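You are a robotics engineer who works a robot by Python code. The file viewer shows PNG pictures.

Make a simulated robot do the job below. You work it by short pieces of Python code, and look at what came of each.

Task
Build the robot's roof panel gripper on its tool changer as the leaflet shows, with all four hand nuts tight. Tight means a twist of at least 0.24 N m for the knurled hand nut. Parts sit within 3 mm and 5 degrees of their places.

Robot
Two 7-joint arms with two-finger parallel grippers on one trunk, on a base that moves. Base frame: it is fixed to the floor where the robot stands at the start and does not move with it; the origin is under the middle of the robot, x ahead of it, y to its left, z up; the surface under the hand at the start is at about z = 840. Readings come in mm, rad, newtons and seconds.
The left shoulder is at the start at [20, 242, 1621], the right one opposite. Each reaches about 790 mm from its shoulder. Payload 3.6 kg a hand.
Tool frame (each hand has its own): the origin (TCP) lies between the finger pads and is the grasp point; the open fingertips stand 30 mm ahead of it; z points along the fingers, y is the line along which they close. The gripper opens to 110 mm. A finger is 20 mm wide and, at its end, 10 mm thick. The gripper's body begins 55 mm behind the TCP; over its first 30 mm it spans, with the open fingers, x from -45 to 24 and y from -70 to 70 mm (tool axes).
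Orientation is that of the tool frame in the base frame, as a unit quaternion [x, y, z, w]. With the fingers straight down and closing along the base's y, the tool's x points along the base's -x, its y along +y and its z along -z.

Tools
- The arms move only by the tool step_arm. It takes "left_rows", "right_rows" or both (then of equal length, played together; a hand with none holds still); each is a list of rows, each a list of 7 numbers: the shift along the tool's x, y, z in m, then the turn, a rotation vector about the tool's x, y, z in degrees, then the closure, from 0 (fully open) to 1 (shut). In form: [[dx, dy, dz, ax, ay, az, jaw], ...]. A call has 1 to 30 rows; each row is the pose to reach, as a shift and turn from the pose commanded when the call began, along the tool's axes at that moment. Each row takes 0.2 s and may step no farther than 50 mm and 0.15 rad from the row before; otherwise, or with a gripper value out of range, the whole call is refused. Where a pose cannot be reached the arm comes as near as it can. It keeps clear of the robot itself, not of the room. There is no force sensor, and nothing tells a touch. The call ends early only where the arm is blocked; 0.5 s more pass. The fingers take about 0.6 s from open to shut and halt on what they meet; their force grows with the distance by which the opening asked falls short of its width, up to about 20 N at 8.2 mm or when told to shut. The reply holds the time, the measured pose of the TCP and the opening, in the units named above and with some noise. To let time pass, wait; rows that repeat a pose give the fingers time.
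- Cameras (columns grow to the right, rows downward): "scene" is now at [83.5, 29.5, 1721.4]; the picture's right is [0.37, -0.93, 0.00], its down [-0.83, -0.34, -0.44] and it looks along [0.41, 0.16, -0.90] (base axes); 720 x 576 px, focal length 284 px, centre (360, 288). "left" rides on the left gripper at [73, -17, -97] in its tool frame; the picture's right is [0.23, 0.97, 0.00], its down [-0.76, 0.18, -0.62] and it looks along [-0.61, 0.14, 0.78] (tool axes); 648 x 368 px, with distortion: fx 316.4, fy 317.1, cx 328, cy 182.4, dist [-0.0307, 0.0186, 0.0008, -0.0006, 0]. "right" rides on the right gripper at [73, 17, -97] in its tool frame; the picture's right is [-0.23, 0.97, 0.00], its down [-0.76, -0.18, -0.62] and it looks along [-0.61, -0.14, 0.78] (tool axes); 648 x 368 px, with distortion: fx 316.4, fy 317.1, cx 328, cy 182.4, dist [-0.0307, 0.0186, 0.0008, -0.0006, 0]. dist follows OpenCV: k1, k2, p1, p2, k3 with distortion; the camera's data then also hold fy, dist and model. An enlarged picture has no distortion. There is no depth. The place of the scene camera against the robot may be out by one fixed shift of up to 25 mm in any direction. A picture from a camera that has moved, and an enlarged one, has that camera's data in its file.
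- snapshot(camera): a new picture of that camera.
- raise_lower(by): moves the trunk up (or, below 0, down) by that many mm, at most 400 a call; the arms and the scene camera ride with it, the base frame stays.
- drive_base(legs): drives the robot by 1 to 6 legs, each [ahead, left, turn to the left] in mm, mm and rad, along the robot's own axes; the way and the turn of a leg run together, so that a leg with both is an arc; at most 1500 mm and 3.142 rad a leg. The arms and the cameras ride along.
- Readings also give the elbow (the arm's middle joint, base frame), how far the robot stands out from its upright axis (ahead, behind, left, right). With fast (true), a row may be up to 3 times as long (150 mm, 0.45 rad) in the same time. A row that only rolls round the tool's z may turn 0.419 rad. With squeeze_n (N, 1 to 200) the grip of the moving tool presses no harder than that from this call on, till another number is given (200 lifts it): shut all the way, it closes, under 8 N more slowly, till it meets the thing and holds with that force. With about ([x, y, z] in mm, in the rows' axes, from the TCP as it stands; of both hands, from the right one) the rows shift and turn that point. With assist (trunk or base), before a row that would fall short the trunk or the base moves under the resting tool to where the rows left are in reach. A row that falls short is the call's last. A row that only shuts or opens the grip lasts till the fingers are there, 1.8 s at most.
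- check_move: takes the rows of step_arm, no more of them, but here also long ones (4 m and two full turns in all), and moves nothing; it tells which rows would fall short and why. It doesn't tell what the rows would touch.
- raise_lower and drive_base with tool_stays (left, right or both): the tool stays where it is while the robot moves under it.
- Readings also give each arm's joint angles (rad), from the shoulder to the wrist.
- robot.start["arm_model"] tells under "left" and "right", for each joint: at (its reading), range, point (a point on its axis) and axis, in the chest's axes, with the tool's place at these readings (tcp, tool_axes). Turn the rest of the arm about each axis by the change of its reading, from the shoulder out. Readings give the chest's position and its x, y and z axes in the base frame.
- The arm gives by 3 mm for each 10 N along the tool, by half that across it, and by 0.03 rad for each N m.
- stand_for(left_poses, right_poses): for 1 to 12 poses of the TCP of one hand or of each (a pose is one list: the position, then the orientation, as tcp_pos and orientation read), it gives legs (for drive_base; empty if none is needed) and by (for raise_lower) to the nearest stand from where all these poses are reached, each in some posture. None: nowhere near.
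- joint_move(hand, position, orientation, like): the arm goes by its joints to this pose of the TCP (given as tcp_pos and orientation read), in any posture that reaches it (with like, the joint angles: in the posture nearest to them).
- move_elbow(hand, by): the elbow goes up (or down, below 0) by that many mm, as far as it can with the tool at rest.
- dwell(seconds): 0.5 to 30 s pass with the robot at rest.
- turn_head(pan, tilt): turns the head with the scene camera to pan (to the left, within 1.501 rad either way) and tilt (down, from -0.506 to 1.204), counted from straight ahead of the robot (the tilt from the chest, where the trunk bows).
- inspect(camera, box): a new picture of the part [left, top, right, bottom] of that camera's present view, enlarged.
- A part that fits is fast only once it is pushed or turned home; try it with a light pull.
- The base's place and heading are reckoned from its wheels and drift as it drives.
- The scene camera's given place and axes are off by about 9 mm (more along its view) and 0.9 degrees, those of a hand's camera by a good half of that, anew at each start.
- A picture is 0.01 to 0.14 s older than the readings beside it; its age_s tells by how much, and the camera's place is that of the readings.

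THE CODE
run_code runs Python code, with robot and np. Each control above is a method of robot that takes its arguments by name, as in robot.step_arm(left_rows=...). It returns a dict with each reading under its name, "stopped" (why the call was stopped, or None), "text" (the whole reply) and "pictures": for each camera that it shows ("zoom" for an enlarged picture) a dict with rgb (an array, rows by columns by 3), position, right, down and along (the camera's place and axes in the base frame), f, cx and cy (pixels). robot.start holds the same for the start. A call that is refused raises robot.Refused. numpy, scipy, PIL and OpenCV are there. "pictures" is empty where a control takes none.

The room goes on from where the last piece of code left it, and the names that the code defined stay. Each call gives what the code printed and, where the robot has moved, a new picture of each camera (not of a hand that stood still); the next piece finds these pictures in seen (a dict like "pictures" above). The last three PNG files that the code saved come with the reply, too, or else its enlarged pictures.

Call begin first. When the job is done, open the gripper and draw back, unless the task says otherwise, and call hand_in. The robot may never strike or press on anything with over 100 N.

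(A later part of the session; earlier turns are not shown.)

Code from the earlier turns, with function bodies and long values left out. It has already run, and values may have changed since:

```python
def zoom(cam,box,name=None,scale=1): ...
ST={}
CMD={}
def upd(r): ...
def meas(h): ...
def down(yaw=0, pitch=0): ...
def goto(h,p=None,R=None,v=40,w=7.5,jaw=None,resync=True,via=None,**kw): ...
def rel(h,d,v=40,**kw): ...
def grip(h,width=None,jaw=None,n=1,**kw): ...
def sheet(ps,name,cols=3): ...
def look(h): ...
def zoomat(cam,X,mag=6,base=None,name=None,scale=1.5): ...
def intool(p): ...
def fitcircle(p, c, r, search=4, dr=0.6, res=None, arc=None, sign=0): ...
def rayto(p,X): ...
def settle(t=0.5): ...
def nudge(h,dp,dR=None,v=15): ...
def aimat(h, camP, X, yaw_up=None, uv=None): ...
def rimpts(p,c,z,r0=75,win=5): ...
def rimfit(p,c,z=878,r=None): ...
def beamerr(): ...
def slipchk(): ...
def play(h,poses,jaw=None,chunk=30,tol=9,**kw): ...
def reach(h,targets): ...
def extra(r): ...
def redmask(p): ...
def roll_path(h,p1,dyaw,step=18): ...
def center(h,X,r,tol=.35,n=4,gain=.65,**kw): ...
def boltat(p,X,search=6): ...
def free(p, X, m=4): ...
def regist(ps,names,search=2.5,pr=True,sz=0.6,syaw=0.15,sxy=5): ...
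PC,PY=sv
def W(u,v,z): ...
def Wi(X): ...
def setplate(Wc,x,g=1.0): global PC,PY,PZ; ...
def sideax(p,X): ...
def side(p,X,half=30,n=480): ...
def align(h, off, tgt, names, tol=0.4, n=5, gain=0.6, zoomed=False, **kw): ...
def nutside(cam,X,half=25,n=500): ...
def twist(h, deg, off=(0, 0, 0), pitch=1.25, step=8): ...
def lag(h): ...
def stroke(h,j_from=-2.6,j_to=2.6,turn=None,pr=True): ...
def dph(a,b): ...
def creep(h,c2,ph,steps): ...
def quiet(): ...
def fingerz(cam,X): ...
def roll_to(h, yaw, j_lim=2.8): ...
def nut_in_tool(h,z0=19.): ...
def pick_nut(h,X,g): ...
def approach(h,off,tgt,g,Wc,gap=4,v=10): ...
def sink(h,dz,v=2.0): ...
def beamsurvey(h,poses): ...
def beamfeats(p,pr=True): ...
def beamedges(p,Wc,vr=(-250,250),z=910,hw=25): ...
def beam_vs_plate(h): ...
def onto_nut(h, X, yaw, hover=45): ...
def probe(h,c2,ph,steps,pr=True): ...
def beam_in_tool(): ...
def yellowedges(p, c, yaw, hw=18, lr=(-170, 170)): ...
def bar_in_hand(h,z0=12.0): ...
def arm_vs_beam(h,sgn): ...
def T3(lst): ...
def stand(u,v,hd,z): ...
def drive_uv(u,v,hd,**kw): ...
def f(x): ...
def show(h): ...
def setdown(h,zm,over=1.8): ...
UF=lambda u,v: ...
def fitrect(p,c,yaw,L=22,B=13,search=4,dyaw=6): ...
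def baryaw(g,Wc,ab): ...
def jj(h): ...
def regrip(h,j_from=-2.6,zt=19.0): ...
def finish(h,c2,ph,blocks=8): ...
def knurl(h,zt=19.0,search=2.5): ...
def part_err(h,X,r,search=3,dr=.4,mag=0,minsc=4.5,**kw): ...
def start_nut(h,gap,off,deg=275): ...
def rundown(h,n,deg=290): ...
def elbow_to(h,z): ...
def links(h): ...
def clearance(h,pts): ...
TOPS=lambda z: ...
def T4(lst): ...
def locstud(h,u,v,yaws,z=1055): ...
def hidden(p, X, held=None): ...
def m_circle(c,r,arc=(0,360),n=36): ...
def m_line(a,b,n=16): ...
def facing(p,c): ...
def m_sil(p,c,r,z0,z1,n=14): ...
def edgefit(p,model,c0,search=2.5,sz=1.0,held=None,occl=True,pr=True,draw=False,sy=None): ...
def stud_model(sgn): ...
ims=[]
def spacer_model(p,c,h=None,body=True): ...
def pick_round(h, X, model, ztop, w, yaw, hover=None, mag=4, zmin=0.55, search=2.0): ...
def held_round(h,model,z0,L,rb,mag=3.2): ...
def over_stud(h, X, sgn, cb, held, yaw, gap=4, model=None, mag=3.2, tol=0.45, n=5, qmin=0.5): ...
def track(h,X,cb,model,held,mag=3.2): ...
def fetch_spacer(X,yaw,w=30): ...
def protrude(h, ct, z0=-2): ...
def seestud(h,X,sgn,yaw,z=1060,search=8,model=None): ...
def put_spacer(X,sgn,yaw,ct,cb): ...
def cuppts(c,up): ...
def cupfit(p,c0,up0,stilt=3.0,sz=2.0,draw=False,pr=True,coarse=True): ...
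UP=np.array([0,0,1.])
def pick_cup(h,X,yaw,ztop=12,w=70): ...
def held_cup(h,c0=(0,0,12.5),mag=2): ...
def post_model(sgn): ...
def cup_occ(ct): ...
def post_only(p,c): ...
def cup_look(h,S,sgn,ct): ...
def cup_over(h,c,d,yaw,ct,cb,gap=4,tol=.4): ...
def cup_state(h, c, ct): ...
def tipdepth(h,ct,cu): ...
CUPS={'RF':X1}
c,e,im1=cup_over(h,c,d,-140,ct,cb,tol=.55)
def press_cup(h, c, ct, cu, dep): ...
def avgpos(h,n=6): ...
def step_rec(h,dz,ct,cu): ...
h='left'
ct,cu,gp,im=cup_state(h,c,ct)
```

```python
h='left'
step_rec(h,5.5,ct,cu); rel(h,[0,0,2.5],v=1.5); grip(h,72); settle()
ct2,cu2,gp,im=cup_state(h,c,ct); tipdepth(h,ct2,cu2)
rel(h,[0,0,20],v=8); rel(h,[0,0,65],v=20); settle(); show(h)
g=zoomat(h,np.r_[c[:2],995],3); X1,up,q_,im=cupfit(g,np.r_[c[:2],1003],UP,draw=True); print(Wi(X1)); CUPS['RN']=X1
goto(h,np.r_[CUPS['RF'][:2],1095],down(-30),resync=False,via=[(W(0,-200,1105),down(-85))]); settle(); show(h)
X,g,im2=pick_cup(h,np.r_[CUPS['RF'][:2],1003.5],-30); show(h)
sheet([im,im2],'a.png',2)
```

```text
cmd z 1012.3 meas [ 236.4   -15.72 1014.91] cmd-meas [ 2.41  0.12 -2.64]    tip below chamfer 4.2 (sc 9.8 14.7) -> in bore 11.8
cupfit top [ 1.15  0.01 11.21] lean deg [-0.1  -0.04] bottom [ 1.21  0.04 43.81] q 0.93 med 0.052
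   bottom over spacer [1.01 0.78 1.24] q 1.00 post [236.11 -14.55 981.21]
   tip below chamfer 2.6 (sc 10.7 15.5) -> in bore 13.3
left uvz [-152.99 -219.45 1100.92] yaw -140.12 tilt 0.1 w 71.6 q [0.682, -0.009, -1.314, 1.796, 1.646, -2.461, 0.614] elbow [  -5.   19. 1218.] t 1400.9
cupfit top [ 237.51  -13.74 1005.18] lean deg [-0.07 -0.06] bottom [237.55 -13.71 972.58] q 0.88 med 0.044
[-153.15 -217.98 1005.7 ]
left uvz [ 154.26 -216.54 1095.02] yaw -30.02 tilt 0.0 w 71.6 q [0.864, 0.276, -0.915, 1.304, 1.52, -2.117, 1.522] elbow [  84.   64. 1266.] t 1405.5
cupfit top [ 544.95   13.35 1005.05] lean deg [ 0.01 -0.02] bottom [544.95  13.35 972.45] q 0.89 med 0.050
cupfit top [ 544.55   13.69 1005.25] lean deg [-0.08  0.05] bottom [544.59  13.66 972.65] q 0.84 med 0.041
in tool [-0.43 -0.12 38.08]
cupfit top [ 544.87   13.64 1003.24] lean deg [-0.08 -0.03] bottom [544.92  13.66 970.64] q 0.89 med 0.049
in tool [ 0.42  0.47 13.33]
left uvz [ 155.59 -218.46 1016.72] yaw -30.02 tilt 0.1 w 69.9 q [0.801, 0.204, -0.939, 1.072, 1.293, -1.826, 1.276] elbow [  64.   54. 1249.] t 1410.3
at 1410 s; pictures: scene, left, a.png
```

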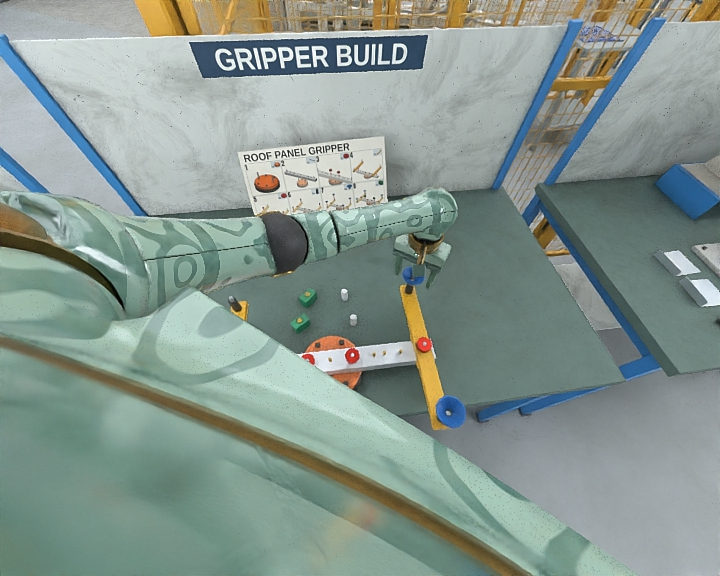

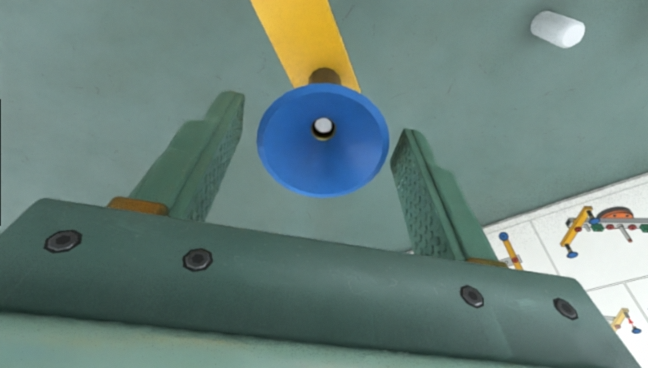

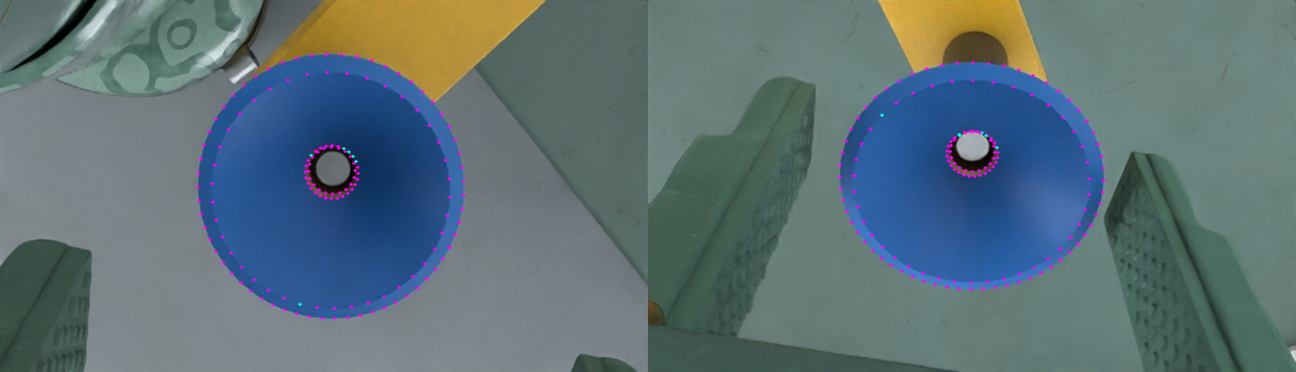

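```python
h='left'; c=np.array([545.5,13.9,981.])
ct,cu,gp,im=cup_state(h,c,[0.4,0.5,13.3]); tipdepth(h,ct,cu)
grip(h,jaw=1.0); settle(); ct,cu,gp,im=cup_state(h,c,ct)
for dz in (0.01,-1.5,-1.5,-1.5): 
    dep,_=step_rec(h,dz,ct,cu)
    if dep<10.5: break
ct,cu,gp,im=cup_state(h,c,ct)
quiet()
```

```text
cupfit top [ 0.44  0.48 13.33] lean deg [0.24 0.24] bottom [ 0.31  0.34 45.93] q 0.88 med 0.047
   bottom over spacer [-1.17 -0.08  1.97] q 0.97 post [546.07  13.64 980.17]
   tip below chamfer 3.5 (sc 10.4 18.7) -> in bore 12.5
cupfit top [ 0.58 -0.17 12.94] lean deg [0.09 0.13] bottom [ 0.53 -0.24 45.54] q 0.80 med 0.045
   bottom over spacer [-1.15 -0.07  1.74] q 1.00 post [545.88  13.53 980.51]
cmd z 1017.0 meas [ 545.2    13.16 1016.25] cmd-meas [-0.12  0.1   0.71]    tip below chamfer 3.5 (sc 10.3 18.5) -> in bore 12.5
cmd z 1018.5 meas [ 545.2    13.15 1016.3 ] cmd-meas [-0.13  0.11  2.16]    tip below chamfer 3.5 (sc 10.7 19.4) -> in bore 12.5
cmd z 1020.0 meas [ 545.13   13.17 1016.39] cmd-meas [-0.06  0.09  3.57]    tip below chamfer 3.5 (sc 10.9 19.6) -> in bore 12.5
cmd z 1021.5 meas [ 544.44   12.77 1021.09] cmd-meas [0.64 0.49 0.37]    tip below chamfer 7.7 (sc 11.4 12.1) -> in bore 8.2
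cupfit top [ 0.61 -0.16 12.91] lean deg [0.12 0.16] bottom [ 0.54 -0.25 45.51] q 0.85 med 0.048
   bottom over spacer [-1.45 -0.28  5.88] q 0.98 post [545.39  13.23 981.21]
at 1416 s; pictures: scene, left, a.png
```

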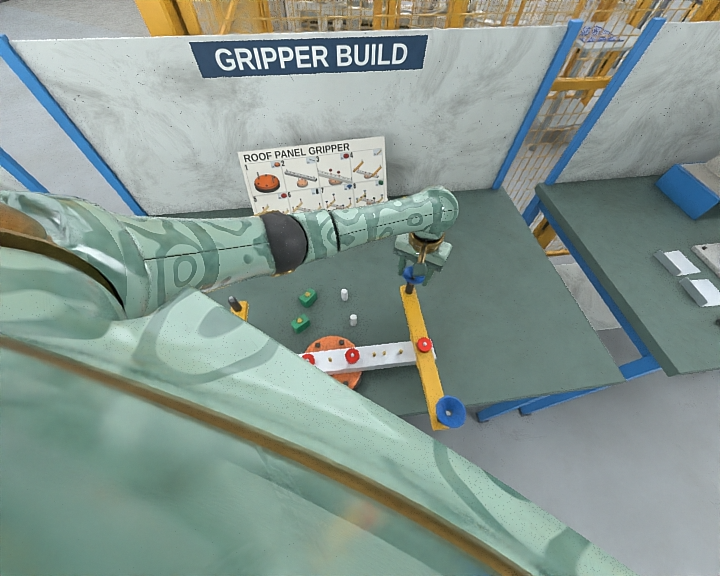

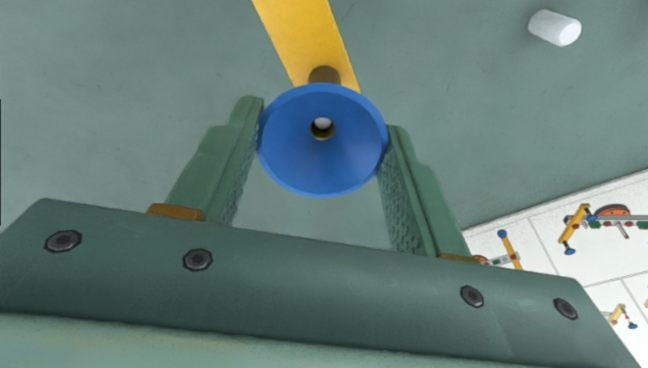

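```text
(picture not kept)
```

```python
h='left'
def step_q(h,dz):
    rel(h,[0,0,-dz],v=1); settle(); P=avgpos(h,4); print('cmd z %.1f'%CMD[h][0][2],'meas',P,'cmd-meas',CMD[h][0]-P)
for dz in (-1,-1,-1,-1,1,1,1,1,1,1,1,1,1,1,1,1): step_q(h,dz)
tipdepth(h,ct,cu)
quiet()
```

```text
cmd z 1022.5 meas [ 544.34   12.76 1021.18] cmd-meas [0.74 0.5  1.27]
cmd z 1023.5 meas [ 545.4    13.75 1022.53] cmd-meas [-0.32 -0.49  0.92]
cmd z 1024.5 meas [ 544.54   12.95 1024.24] cmd-meas [0.54 0.3  0.21]
cmd z 1025.5 meas [ 544.73   12.66 1024.6 ] cmd-meas [0.35 0.6  0.86]
cmd z 1024.5 meas [ 544.92   12.59 1024.13] cmd-meas [0.16 0.66 0.33]
cmd z 1023.5 meas [ 544.87   13.08 1023.01] cmd-meas [0.21 0.18 0.45]
cmd z 1022.5 meas [ 545.71   13.04 1021.76] cmd-meas [-0.63  0.22  0.7 ]
cmd z 1021.5 meas [ 545.23   13.6  1021.26] cmd-meas [-0.15 -0.34  0.2 ]
cmd z 1020.5 meas [ 543.73   12.98 1019.03] cmd-meas [1.35 0.28 1.42]
cmd z 1019.5 meas [ 543.73   13.04 1019.03] cmd-meas [1.35 0.22 0.43]
cmd z 1018.5 meas [ 544.97   12.35 1018.86] cmd-meas [ 0.11  0.91 -0.4 ]
cmd z 1017.5 meas [ 544.76   13.86 1017.4 ] cmd-meas [ 0.32 -0.61  0.05]
cmd z 1016.5 meas [ 544.76   13.98 1017.36] cmd-meas [ 0.32 -0.72 -0.9 ]
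cmd z 1015.5 meas [ 544.76   14.07 1017.31] cmd-meas [ 0.32 -0.81 -1.86]
cmd z 1014.5 meas [ 544.76   14.03 1017.32] cmd-meas [ 0.31 -0.77 -2.86]
cmd z 1013.5 meas [ 544.77   14.03 1017.29] cmd-meas [ 0.31 -0.77 -3.83]
   tip below chamfer 3.5 (sc 10.6 19.1) -> in bore 12.5
at 1432 s; pictures: scene, left, a.png
```

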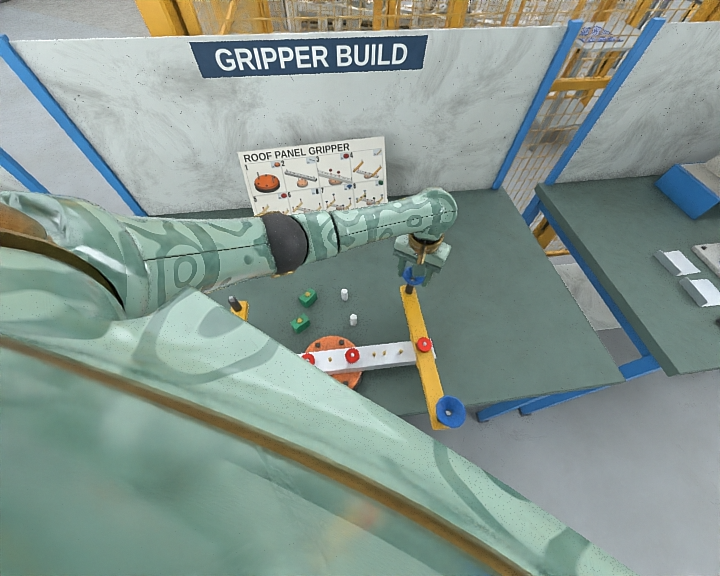

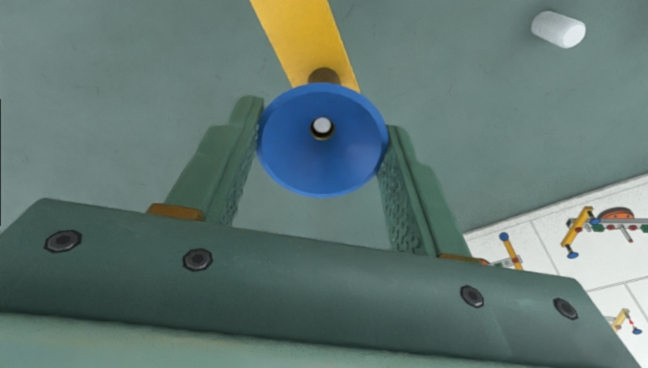

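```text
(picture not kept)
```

```python
h='left'
def tipxy(h,ct,cu):
    g=zoomat(h,meas(h)[0]+meas(h)[1]@(ct-cu*19),6); t=intool(g)
    cc,_,s0=fitcircle(t,ct-cu*16.64,5.83,1,0)
    c_,r,sc=fitcircle(t,cc-cu*3.5,3.8,3,0.3); print('   tip - bore',c_-cc,'r %.3f'%r,'bore',cc); return g['rgb']
tipxy(h,ct,cu)
for dz in (1,1): step_q(h,dz); tipxy(h,ct,cu)
for dz in (-6,-1,-1,-1): step_q(h,dz); tipxy(h,ct,cu)
quiet()
```

```text
tip - bore [0.01 0.01 3.5 ] r 3.750 bore [ 0.71 -0.22 29.55]
cmd z 1012.5 meas [ 544.93   13.73 1017.36] cmd-meas [ 0.15 -0.47 -4.9 ]
   tip - bore [0.01 0.01 3.5 ] r 3.750 bore [ 0.71 -0.22 29.55]
cmd z 1011.5 meas [ 544.96   13.71 1017.34] cmd-meas [ 0.12 -0.45 -5.88]
   tip - bore [0.01 0.02 3.5 ] r 3.733 bore [ 0.72 -0.22 29.55]
cmd z 1017.5 meas [ 544.76   13.54 1017.53] cmd-meas [ 0.32 -0.28 -0.08]
   tip - bore [0.03 0.02 3.5 ] r 3.733 bore [ 0.71 -0.22 29.55]
cmd z 1018.5 meas [ 544.75   13.63 1017.53] cmd-meas [ 0.33 -0.37  0.93]
   tip - bore [0.01 0.01 3.5 ] r 3.733 bore [ 0.72 -0.23 29.55]
cmd z 1019.5 meas [ 544.76   13.75 1017.57] cmd-meas [ 0.32 -0.49  1.88]
   tip - bore [ 0.01 -0.01  3.5 ] r 3.750 bore [ 0.72 -0.25 29.55]
cmd z 1020.5 meas [ 544.69   13.73 1017.65] cmd-meas [ 0.38 -0.47  2.81]
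   tip - bore [ 0.01 -0.01  3.5 ] r 3.750 bore [ 0.72 -0.25 29.55]
at 1438 s; pictures: scene, a.png
```

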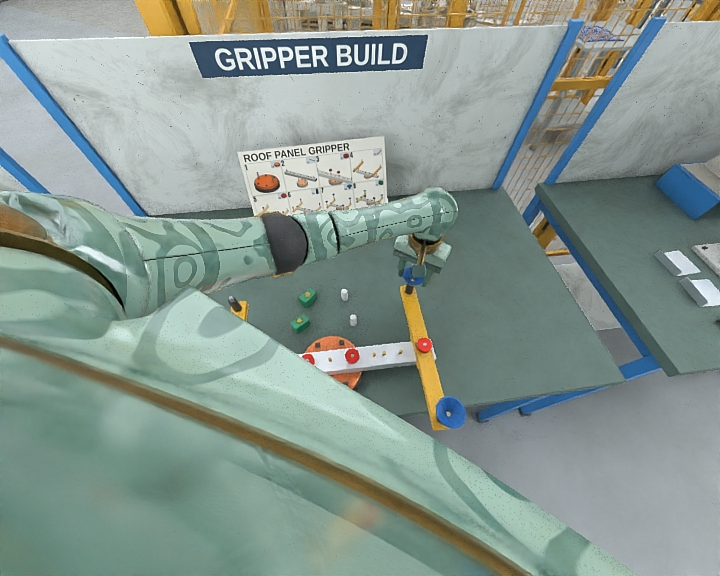

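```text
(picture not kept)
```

```python
h='left'
rel(h,[0,0,-2.6],v=1); grip(h,72); settle()
ct,cu,gp,im=cup_state(h,c,ct); tipxy(h,ct,cu)
rel(h,[0,0,20],v=8); rel(h,[0,0,65],v=20)
goto(h,np.r_[CUPS['RN'][:2],1095],down(-140),resync=False,via=[(W(0,-200,1105),down(-85))]); settle(); show(h)
X,g,im2=pick_cup(h,np.r_[CUPS['RN'][:2],1003.5],-140); show(h)
c=np.array([236.4,-14.6,981.])
ct,cu,gp,im=cup_state(h,c,g['T'][1].T@(X-g['T'][0])); i0=tipxy(h,ct,cu)
sheet([im,i0],'a.png',2)
```

```text
cupfit top [-0.04  0.04 13.3 ] lean deg [0.08 0.23] bottom [-0.08 -0.1  45.9 ] q 0.90 med 0.042
   bottom over spacer [-1.14 -0.17  1.61] q 1.00 post [545.37  13.99 981.21]
   tip - bore [ 0.01 -0.01  3.5 ] r 3.750 bore [ 0.05 -0.06 29.94]
left uvz [-153.12 -219.84 1095.62] yaw -140.12 tilt 0.2 w 72.3 q [0.679, -0.009, -1.323, 1.787, 1.63, -2.447, 0.604] elbow [  -7.   22. 1215.] t 1447.1
cupfit top [ 237.56  -14.53 1004.36] lean deg [-0.07 -0.14] bottom [237.6  -14.45 971.76] q 0.85 med 0.048
cupfit top [ 237.08  -13.41 1003.87] lean deg [0.14 0.05] bottom [237.   -13.44 971.27] q 0.88 med 0.044
in tool [-0.11  0.91 37.88]
cupfit top [ 236.22  -13.88 1003.86] lean deg [0.06 0.1 ] bottom [236.18 -13.93 971.26] q 0.91 med 0.048
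in tool [-0.66 -0.17 38.56]
cupfit top [ 237.79  -13.34 1002.8 ] lean deg [ 0.06 -0.08] bottom [237.76 -13.29 970.2 ] q 0.89 med 0.046
in tool [-0.59  0.38 11.83]
left uvz [-152.56 -216.88 1014.62] yaw -140.12 tilt 0.2 w 70.3 q [0.538, 0.007, -1.332, 1.616, 1.251, -2.131, 0.258] elbow [ -36.   46. 1188.] t 1452.8
cupfit top [-0.62  0.38 11.9 ] lean deg [-0.08  0.2 ] bottom [-0.57  0.26 44.5 ] q 0.91 med 0.045
   bottom over spacer [0.92 0.63 0.48] q 1.00 post [236.79 -13.96 981.16]
   tip - bore [-0.43  0.32  3.5 ] r 3.767 bore [-0.52  0.29 28.54]
at 1453 s; pictures: scene, left, a.png
```

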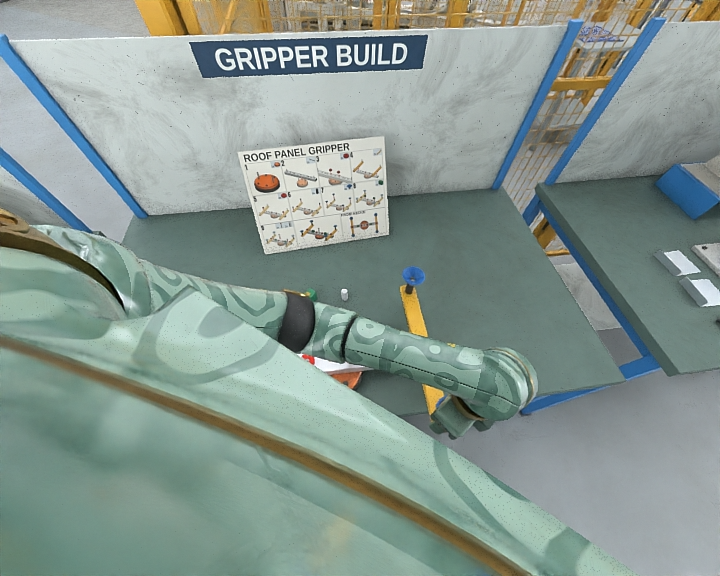

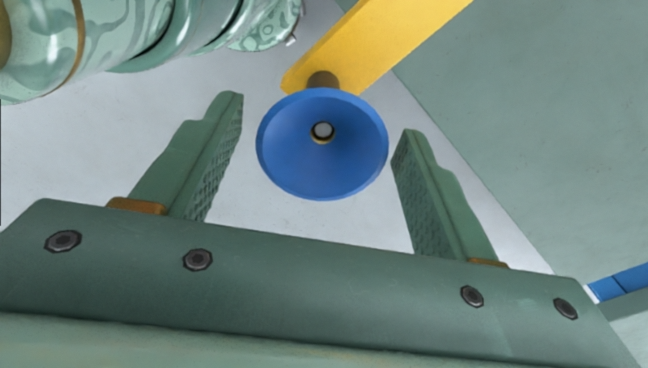

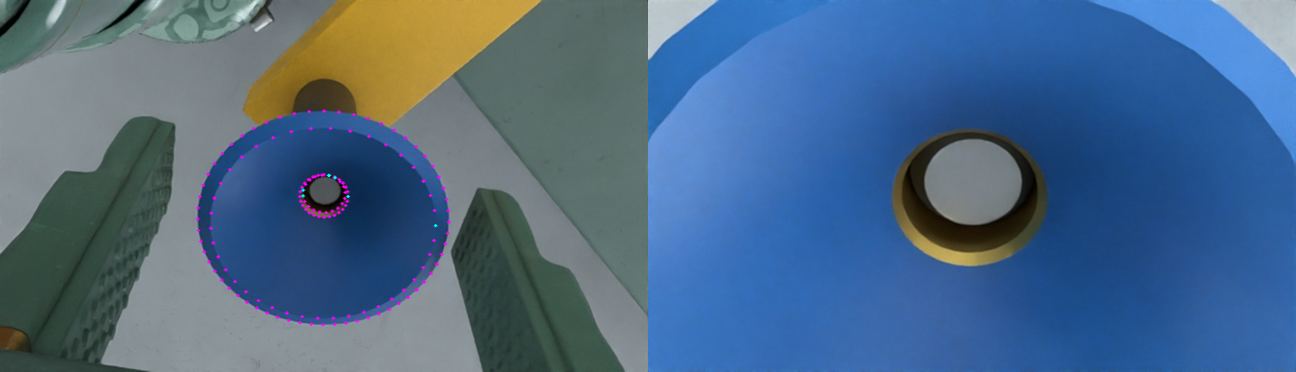

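```python
h='left'
grip(h,jaw=1.0); settle(); ct,cu,gp,im=cup_state(h,c,ct); tipxy(h,ct,cu); step_q(h,0.01)
for dz in (-2.5,1,1,1,1,1): step_q(h,dz); tipxy(h,ct,cu)
quiet()
```

```text
cupfit top [-0.68 -0.16 12.26] lean deg [-0.2  -0.62] bottom [-0.57  0.19 44.86] q 0.78 med 0.057
   bottom over spacer [0.82 0.81 1.68] q 1.00 post [236.33 -14.39 981.53]
   tip - bore [0.05 0.07 3.5 ] r 3.733 bore [-0.53 -0.02 28.9 ]
cmd z 1015.8 meas [ 237.71  -13.22 1016.56] cmd-meas [-0.06 -2.08 -0.77]
cmd z 1018.3 meas [ 237.78  -13.2  1016.69] cmd-meas [-0.13 -2.1   1.61]
   tip - bore [0.03 0.07 3.5 ] r 3.733 bore [-0.55 -0.03 28.9 ]
cmd z 1017.3 meas [ 237.79  -13.2  1016.69] cmd-meas [-0.14 -2.09  0.6 ]
   tip - bore [0.03 0.07 3.5 ] r 3.733 bore [-0.55 -0.03 28.9 ]
cmd z 1016.3 meas [ 237.74  -13.29 1016.6 ] cmd-meas [-0.09 -2.01 -0.31]
   tip - bore [0.05 0.07 3.5 ] r 3.733 bore [-0.53 -0.05 28.9 ]
cmd z 1015.3 meas [ 237.69  -13.42 1016.57] cmd-meas [-0.05 -1.88 -1.28]
   tip - bore [0.05 0.07 3.5 ] r 3.733 bore [-0.52 -0.05 28.9 ]
cmd z 1014.3 meas [ 237.7   -13.49 1016.54] cmd-meas [-0.05 -1.81 -2.25]
   tip - bore [0.05 0.07 3.5 ] r 3.733 bore [-0.52 -0.05 28.9 ]
cmd z 1013.3 meas [ 237.45  -13.2  1016.21] cmd-meas [ 0.2  -2.1  -2.92]
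   tip - bore [0.05 0.07 3.5 ] r 3.733 bore [-0.52 -0.09 28.9 ]
at 1461 s; pictures: scene, left, a.png
```

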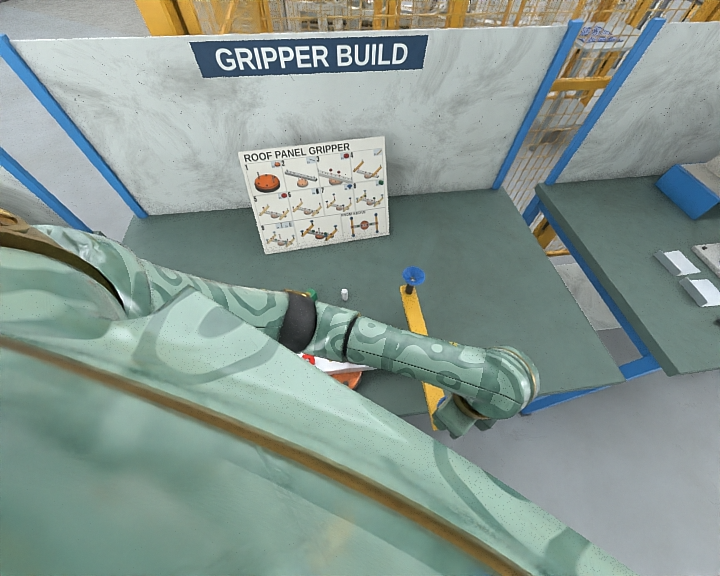

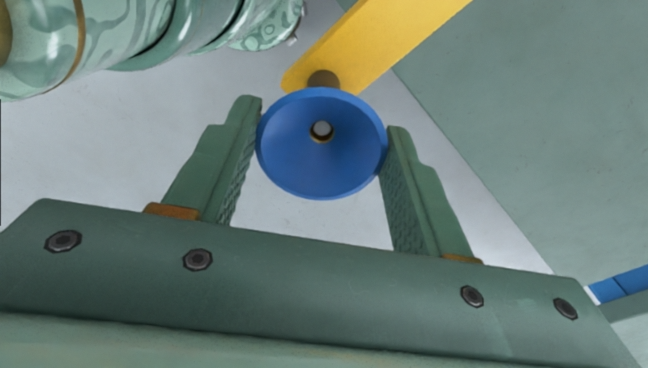

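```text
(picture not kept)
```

```python
h='left'
rel(h,[0,0,2],v=1); settle(); tipxy(h,ct,cu); grip(h,72); settle()
ct,cu,gp,im=cup_state(h,c,ct); i0=tipxy(h,ct,cu)
sheet([im,i0],'a.png',2)
```

```text
tip - bore [0.05 0.07 3.5 ] r 3.733 bore [-0.53 -0.06 28.9 ]
cupfit top [-1.11  0.53 10.97] lean deg [0.23 0.06] bottom [-1.24  0.5  43.57] q 0.85 med 0.048
   bottom over spacer [0.65 0.64 1.14] q 1.00 post [236.54 -15.36 981.8 ]
   tip - bore [ 0.04 -0.    3.5 ] r 3.750 bore [-1.09  0.48 27.61]
at 1463 s; pictures: scene, left, a.png
```

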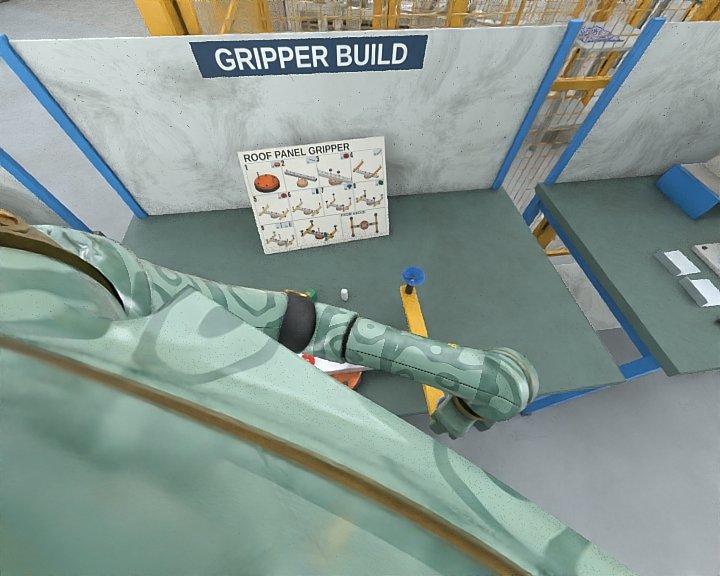

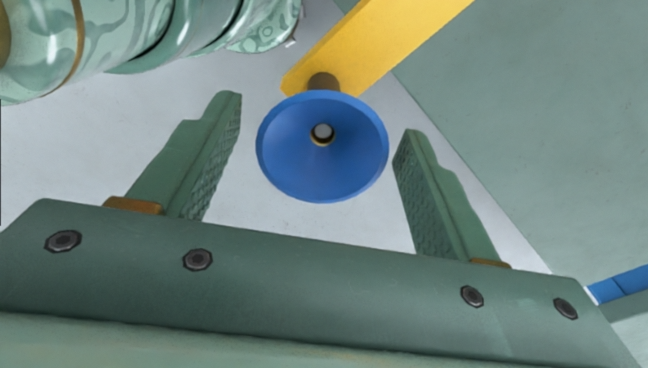

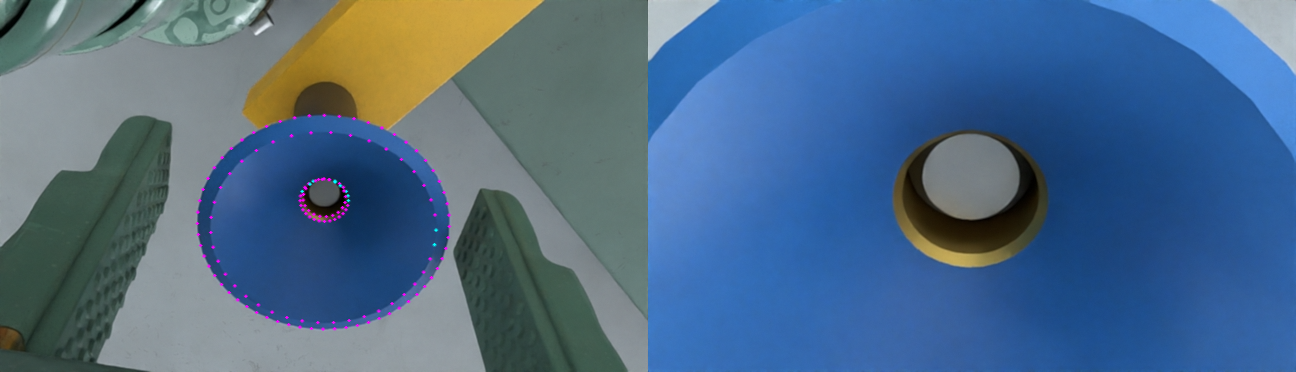

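```python
h='left'
rel(h,[0,0,20],v=8); rel(h,[0,0,85],v=20)
goto(h,W(60,-20,1130),down(-50),resync=False); settle(); show(h); show('right'); print(ST['chest position'])
drive_uv(-305,0,0,turn_first=True); show('left'); show('right')
upd(robot.turn_head(pan=0.0,tilt=1.0))
```

```text
left uvz [  60.87  -17.66 1129.62] yaw -50.16 tilt 0.1 w 71.7 q [0.672, 0.941, -1.052, 2.274, 1.724, -2.07, 1.576] elbow [ 112.  266. 1302.] t 1469.9
right uvz [-335.48 -604.01 1103.02] yaw -40.86 tilt 0.1 w 43.8 q [0.559, 1.356, -0.904, 1.714, 1.761, -1.497, 0.887] elbow [-580. -483. 1389.] t 1469.9
[64.0, 179.8, 1454.4]
drive None [67.2, 187.6, 0.083] [71.0, 186.8, 1454.9]
left uvz [  -9.03  221.   1128.92] yaw -11.59 tilt 0.2 w 71.7 q [0.672, 0.941, -1.052, 2.274, 1.724, -2.07, 1.576] elbow [-146.  476. 1304.] t 1473.4
right uvz [  47.06 -483.75 1103.72] yaw -2.29 tilt 0.0 w 43.8 q [0.559, 1.356, -0.904, 1.714, 1.761, -1.497, 0.887] elbow [-220. -546. 1388.] t 1473.4
at 1475 s; pictures: scene, right, left
```

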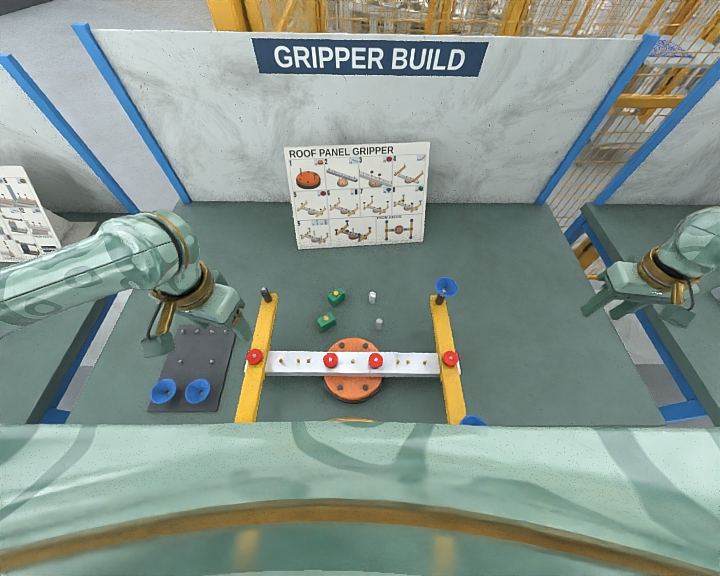

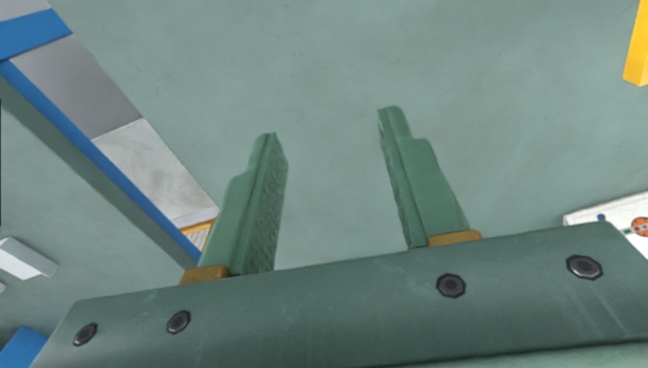

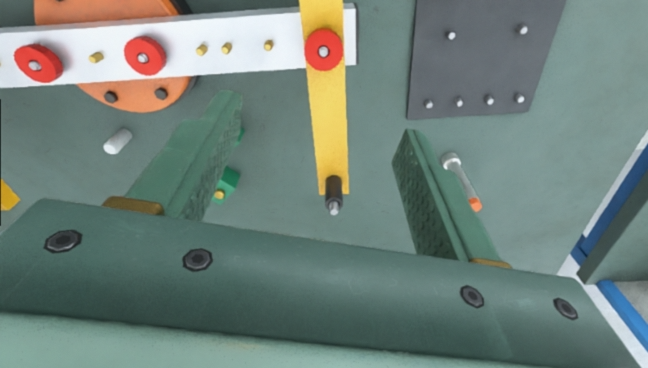

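```python
h='left'
goto(h,W(0,110,1085),down(PY)); settle()
g=look(h); Wc,x=regist(g,['p0','p104','p128','p168','eL','studL'],search=6,sz=.3,syaw=1); setplate(Wc,x)
g=look(h); Wc,x=regist(g,['p0','p104','p128','p168','eL','studL'],search=2,sz=.3,syaw=.5); setplate(Wc,x)
z1=zoom('scene',[288,180,360,238]); z2=zoom('scene',[356,176,428,234]); z3=zoom('scene',[288,205,360,263])
sheet([z1,z2,z3],'a.png',2)
```

```text
regist [ 0.6  -0.31  0.3  -0.14] {'p0': 0.17, 'p104': 0.36, 'p128': 0.39, 'p168': 0.27, 'eL': 0.18, 'studL': 0.21}
PC [371.24 216.51   0.  ] PY 4.90 PZ -0.23
regist [-0.21  0.08  0.28  0.04] {'p0': 0.21, 'p104': 0.46, 'p128': 0.15, 'p168': 0.35, 'eL': 0.26, 'studL': 0.13}
PC [371.11 216.6    0.  ] PY 4.94 PZ 0.05
at 1477 s; pictures: scene, left, a.png
```

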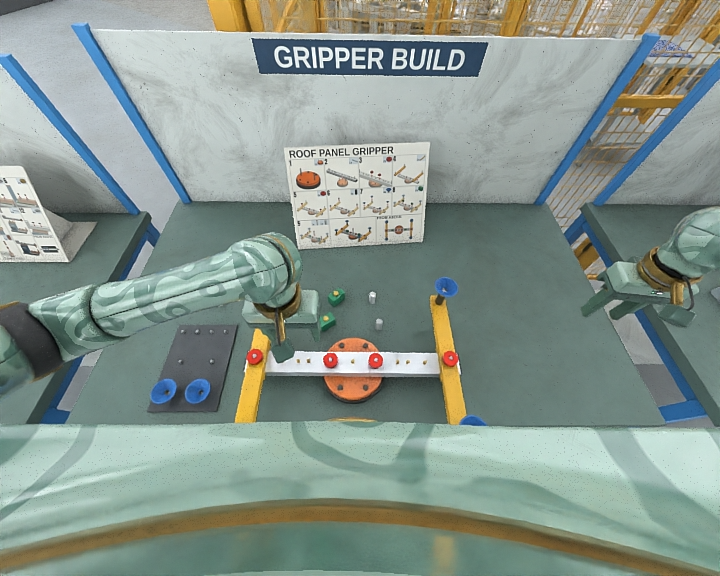

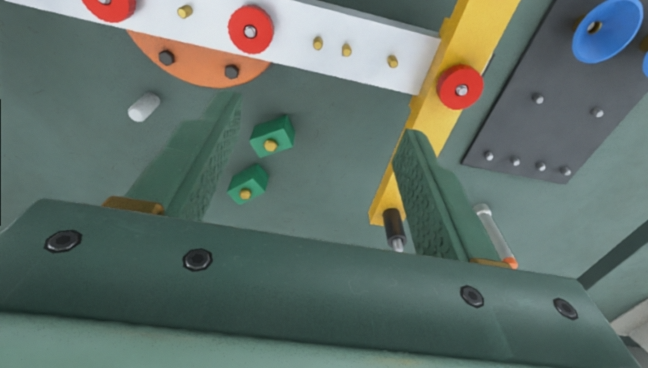

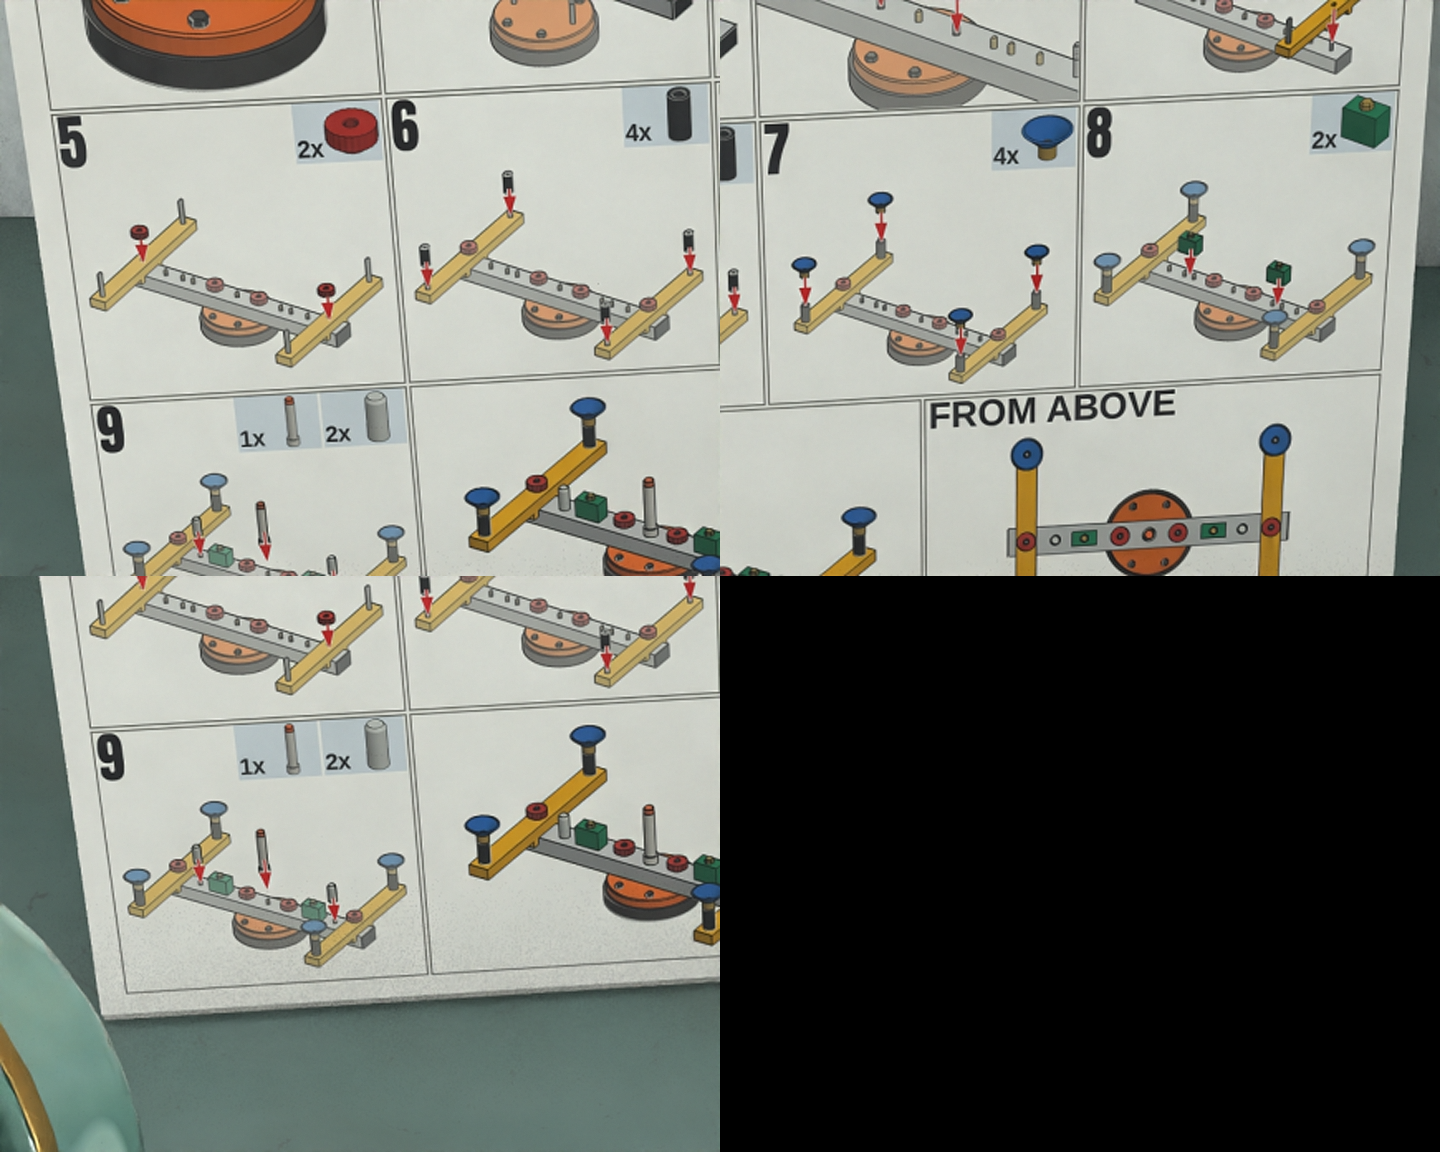

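```python
h='left'
S=W(155,220,981.5)
goto(h,np.r_[S[:2],1060],down(PY),resync=False); grip(h,32); settle(); show(h)
X,g,im=pick_round(h,S-[0,0,11.5],spacer_model,11,32,PY,search=3.5)
def spxy(h,ct):
    g=zoomat(h,meas(h)[0]+meas(h)[1]@[0,0,ct[2]-5],5); t=intool(g); t['dn']=np.array([0,0,1.])
    c1,r,s1=fitcircle(t,ct,10,1.5,0)
    c2,r2,s2=fitcircle(t,c1-[0,0,12],3.8,2,.25); print('   spacer',c1,'tip - spacer',c2-c1,'r %.2f sc %.1f %.1f'%(r2,s1,s2)); return c1,g['rgb']
ct=g['T'][1].T@(X-g['T'][0]); ct,i0=spxy(h,ct)
sheet([im,i0],'a.png',2)
```

```text
left uvz [ 155.07  218.46 1059.35] yaw 5.16 tilt 0.2 w 31.6 q [0.784, 0.574, -0.991, 1.482, 1.543, -1.916, 1.328] elbow [ -78.  390. 1271.] t 1479.2
edgefit [506.06 449.43 969.52] inliers 98/120 med 0.037
edgefit [505.65 449.   969.6 ] inliers 95/120 med 0.038
in tool [ 1.38 -2.75 36.26]
edgefit [506.02 448.93 969.84] inliers 90/120 med 0.033
in tool [ 0.43 -0.27 35.74]
edgefit [505.89 448.46 970.07] inliers 88/115 med 0.031
in tool [-0.41  0.85 11.87]
   spacer [-0.41  0.85 11.87] tip - spacer [ -0.44  -0.28 -12.  ] r 3.80 sc 7.9 10.7
at 1485 s; pictures: scene, left, a.png
```

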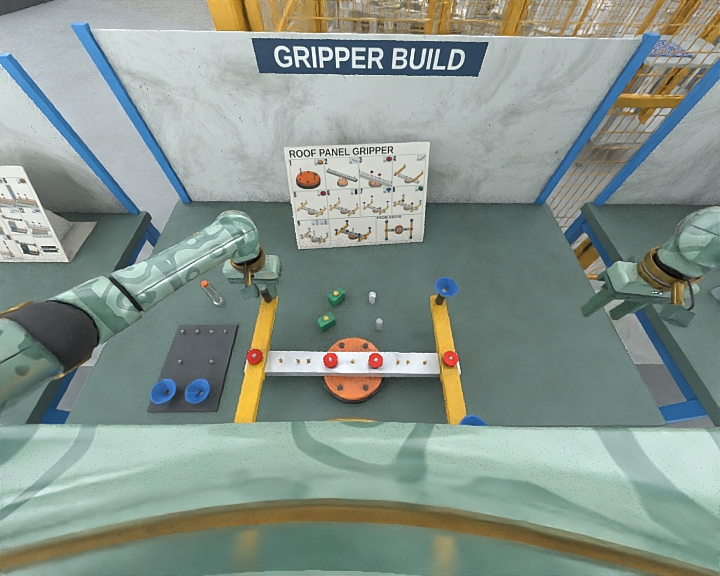

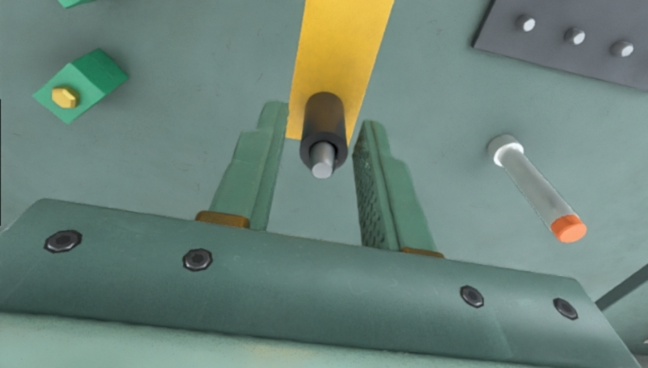

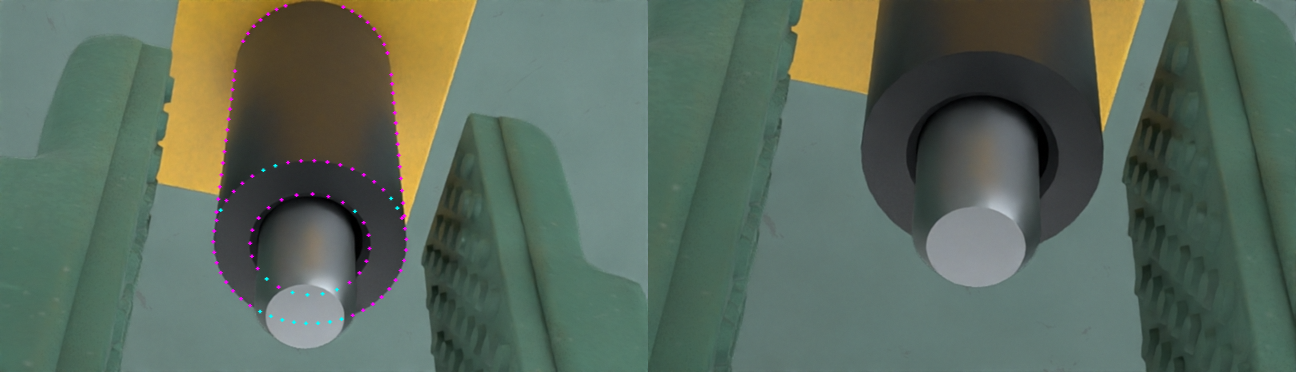

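```python
h='left'
def spxy(h,ct):
    g=zoomat(h,meas(h)[0]+meas(h)[1]@[0,0,ct[2]-5],5); t=intool(g); t['dn']=np.array([0,0,1.])
    c1,r,s1=fitcircle(t,ct,10,1.5,0)
    c2,r2,s2=fitcircle(t,c1-[0,0,12],3.8,2,.25); print('   spacer',c1,'tip - spacer',c2-c1,'r %.2f sc %.1f %.1f'%(r2,s1,s2)); return c1,c2-c1,g
nudge(h,meas(h)[1]@[-.6,.5,0]); grip(h,jaw=1.0); settle(); ct,e,g=spxy(h,ct); step_q(h,.01)
for i in range(5):
    if np.linalg.norm(e[:2])<.15: break
    nudge(h,g['T'][1]@np.r_[e[:2]*.8,0]); settle(); ct,e,g=spxy(h,ct)
for dz in (1.5,1.5,1.5,-4.5,-1.2,-1.2): step_q(h,dz); ct,e,g=spxy(h,ct)
quiet()
```

```text
spacer [ 0.17 -0.   11.87] tip - spacer [ -0.23  -0.35 -12.  ] r 3.79 sc 5.6 10.8
cmd z 980.8 meas [506.12 448.81 981.83] cmd-meas [-0.55 -0.97 -1.06]
   spacer [ 0.17  0.02 11.87] tip - spacer [ -0.24  -0.31 -12.  ] r 3.79 sc 6.1 11.5
   spacer [ 0.17  0.02 11.87] tip - spacer [ -0.04  -0.24 -12.  ] r 3.80 sc 5.9 10.9
   spacer [ 0.17  0.02 11.87] tip - spacer [ -0.04  -0.2  -12.  ] r 3.80 sc 5.8 11.2
   spacer [ 0.17  0.02 11.87] tip - spacer [ -0.04  -0.2  -12.  ] r 3.80 sc 5.7 10.8
   spacer [ 0.17  0.02 11.87] tip - spacer [  0.16   0.54 -12.  ] r 3.79 sc 6.1 11.3
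cmd z 979.3 meas [506.19 447.65 981.71] cmd-meas [-0.07 -0.81 -2.45]
   spacer [ 0.17  0.02 11.87] tip - spacer [  0.17   0.54 -12.  ] r 3.79 sc 5.9 11.0
cmd z 977.8 meas [506.29 447.55 981.71] cmd-meas [-0.17 -0.71 -3.95]
   spacer [ 0.17  0.02 11.87] tip - spacer [  0.17   0.54 -12.  ] r 3.79 sc 5.6 10.5
cmd z 976.3 meas [506.3  447.45 981.66] cmd-meas [-0.18 -0.61 -5.4 ]
   spacer [ 0.17  0.04 11.87] tip - spacer [  0.12   0.52 -12.  ] r 3.79 sc 5.8 10.8
cmd z 980.8 meas [505.9  447.27 981.81] cmd-meas [ 0.23 -0.43 -1.04]
   spacer [ 0.15  0.04 11.87] tip - spacer [ -0.26   0.48 -12.  ] r 3.79 sc 5.6 11.0
cmd z 982.0 meas [505.55 448.54 983.32] cmd-meas [ 0.57 -1.7  -1.36]
   spacer [ 0.15  0.02 11.87] tip - spacer [ -0.16  -0.17 -12.  ] r 3.77 sc 5.7 10.9
cmd z 983.2 meas [506.17 447.82 982.66] cmd-meas [-0.05 -0.98  0.51]
   spacer [ 0.15  0.02 11.87] tip - spacer [  0.68  -0.23 -12.  ] r 3.75 sc 6.0 11.2
at 1500 s; pictures: scene, left, a.png
```

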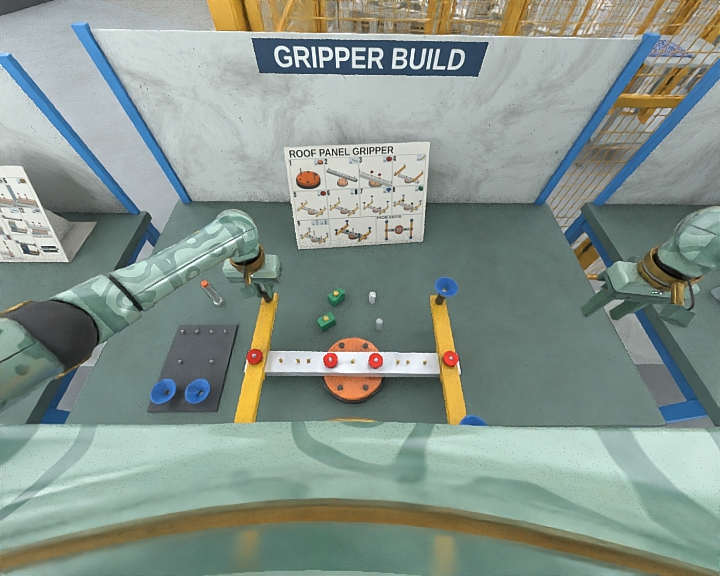

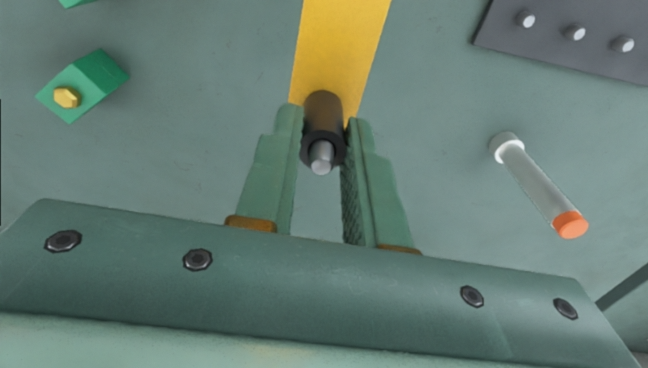

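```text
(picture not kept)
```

```python
h='left'
for dz in (2.5,2,2,-4.5,-1.5,-1.5): step_q(h,dz); ct,e,g=spxy(h,ct)
step_q(h,4.5); ct,e,g=spxy(h,ct)
rel(h,[0,0,1.2],v=1); grip(h,32); settle(); ct,e,g=spxy(h,ct)
quiet()
```

```text
cmd z 980.7 meas [505.69 448.86 982.04] cmd-meas [ 0.44 -2.02 -1.37]
   spacer [ 0.15  0.02 11.87] tip - spacer [ -0.01   0.11 -12.  ] r 3.79 sc 5.8 11.6
cmd z 978.7 meas [505.7  448.81 982.02] cmd-meas [ 0.42 -1.97 -3.35]
   spacer [ 0.17  0.02 11.87] tip - spacer [ -0.03   0.13 -12.  ] r 3.79 sc 5.6 11.0
cmd z 976.7 meas [505.74 448.71 981.91] cmd-meas [ 0.38 -1.86 -5.24]
   spacer [ 0.15  0.02 11.87] tip - spacer [  0.     0.15 -12.  ] r 3.80 sc 5.9 11.7
cmd z 981.2 meas [505.21 447.24 982.32] cmd-meas [ 0.91 -0.4  -1.15]
   spacer [ 0.15  0.02 11.87] tip - spacer [ -0.42   0.39 -12.  ] r 3.80 sc 5.8 11.7
cmd z 982.7 meas [506.55 447.59 983.07] cmd-meas [-0.42 -0.75 -0.41]
   spacer [ 0.15  0.04 11.87] tip - spacer [  0.28   0.2  -12.  ] r 3.75 sc 5.9 11.1
cmd z 984.2 meas [505.71 447.43 983.63] cmd-meas [ 0.41 -0.59  0.53]
   spacer [ 0.15  0.06 11.87] tip - spacer [  1.36  -0.15 -12.  ] r 3.69 sc 6.2 11.3
cmd z 979.7 meas [504.56 448.06 981.47] cmd-meas [ 1.56 -1.21 -1.81]
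   spacer [ 0.15  0.04 11.87] tip - spacer [ -0.4    0.05 -12.  ] r 3.79 sc 5.7 11.3
   spacer [ 0.34  0.21 11.87] tip - spacer [ -0.36   0.16 -12.  ] r 3.81 sc 8.0 10.7
at 1512 s; pictures: scene, left, a.png
```

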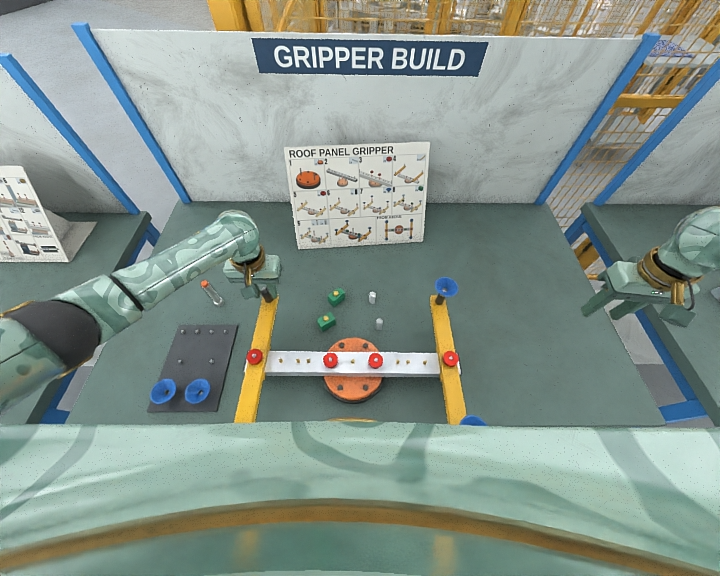

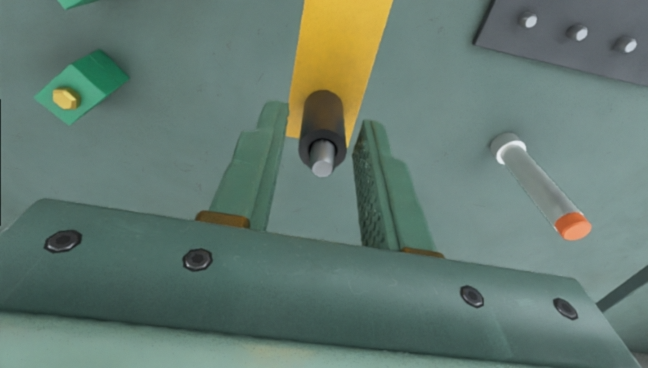

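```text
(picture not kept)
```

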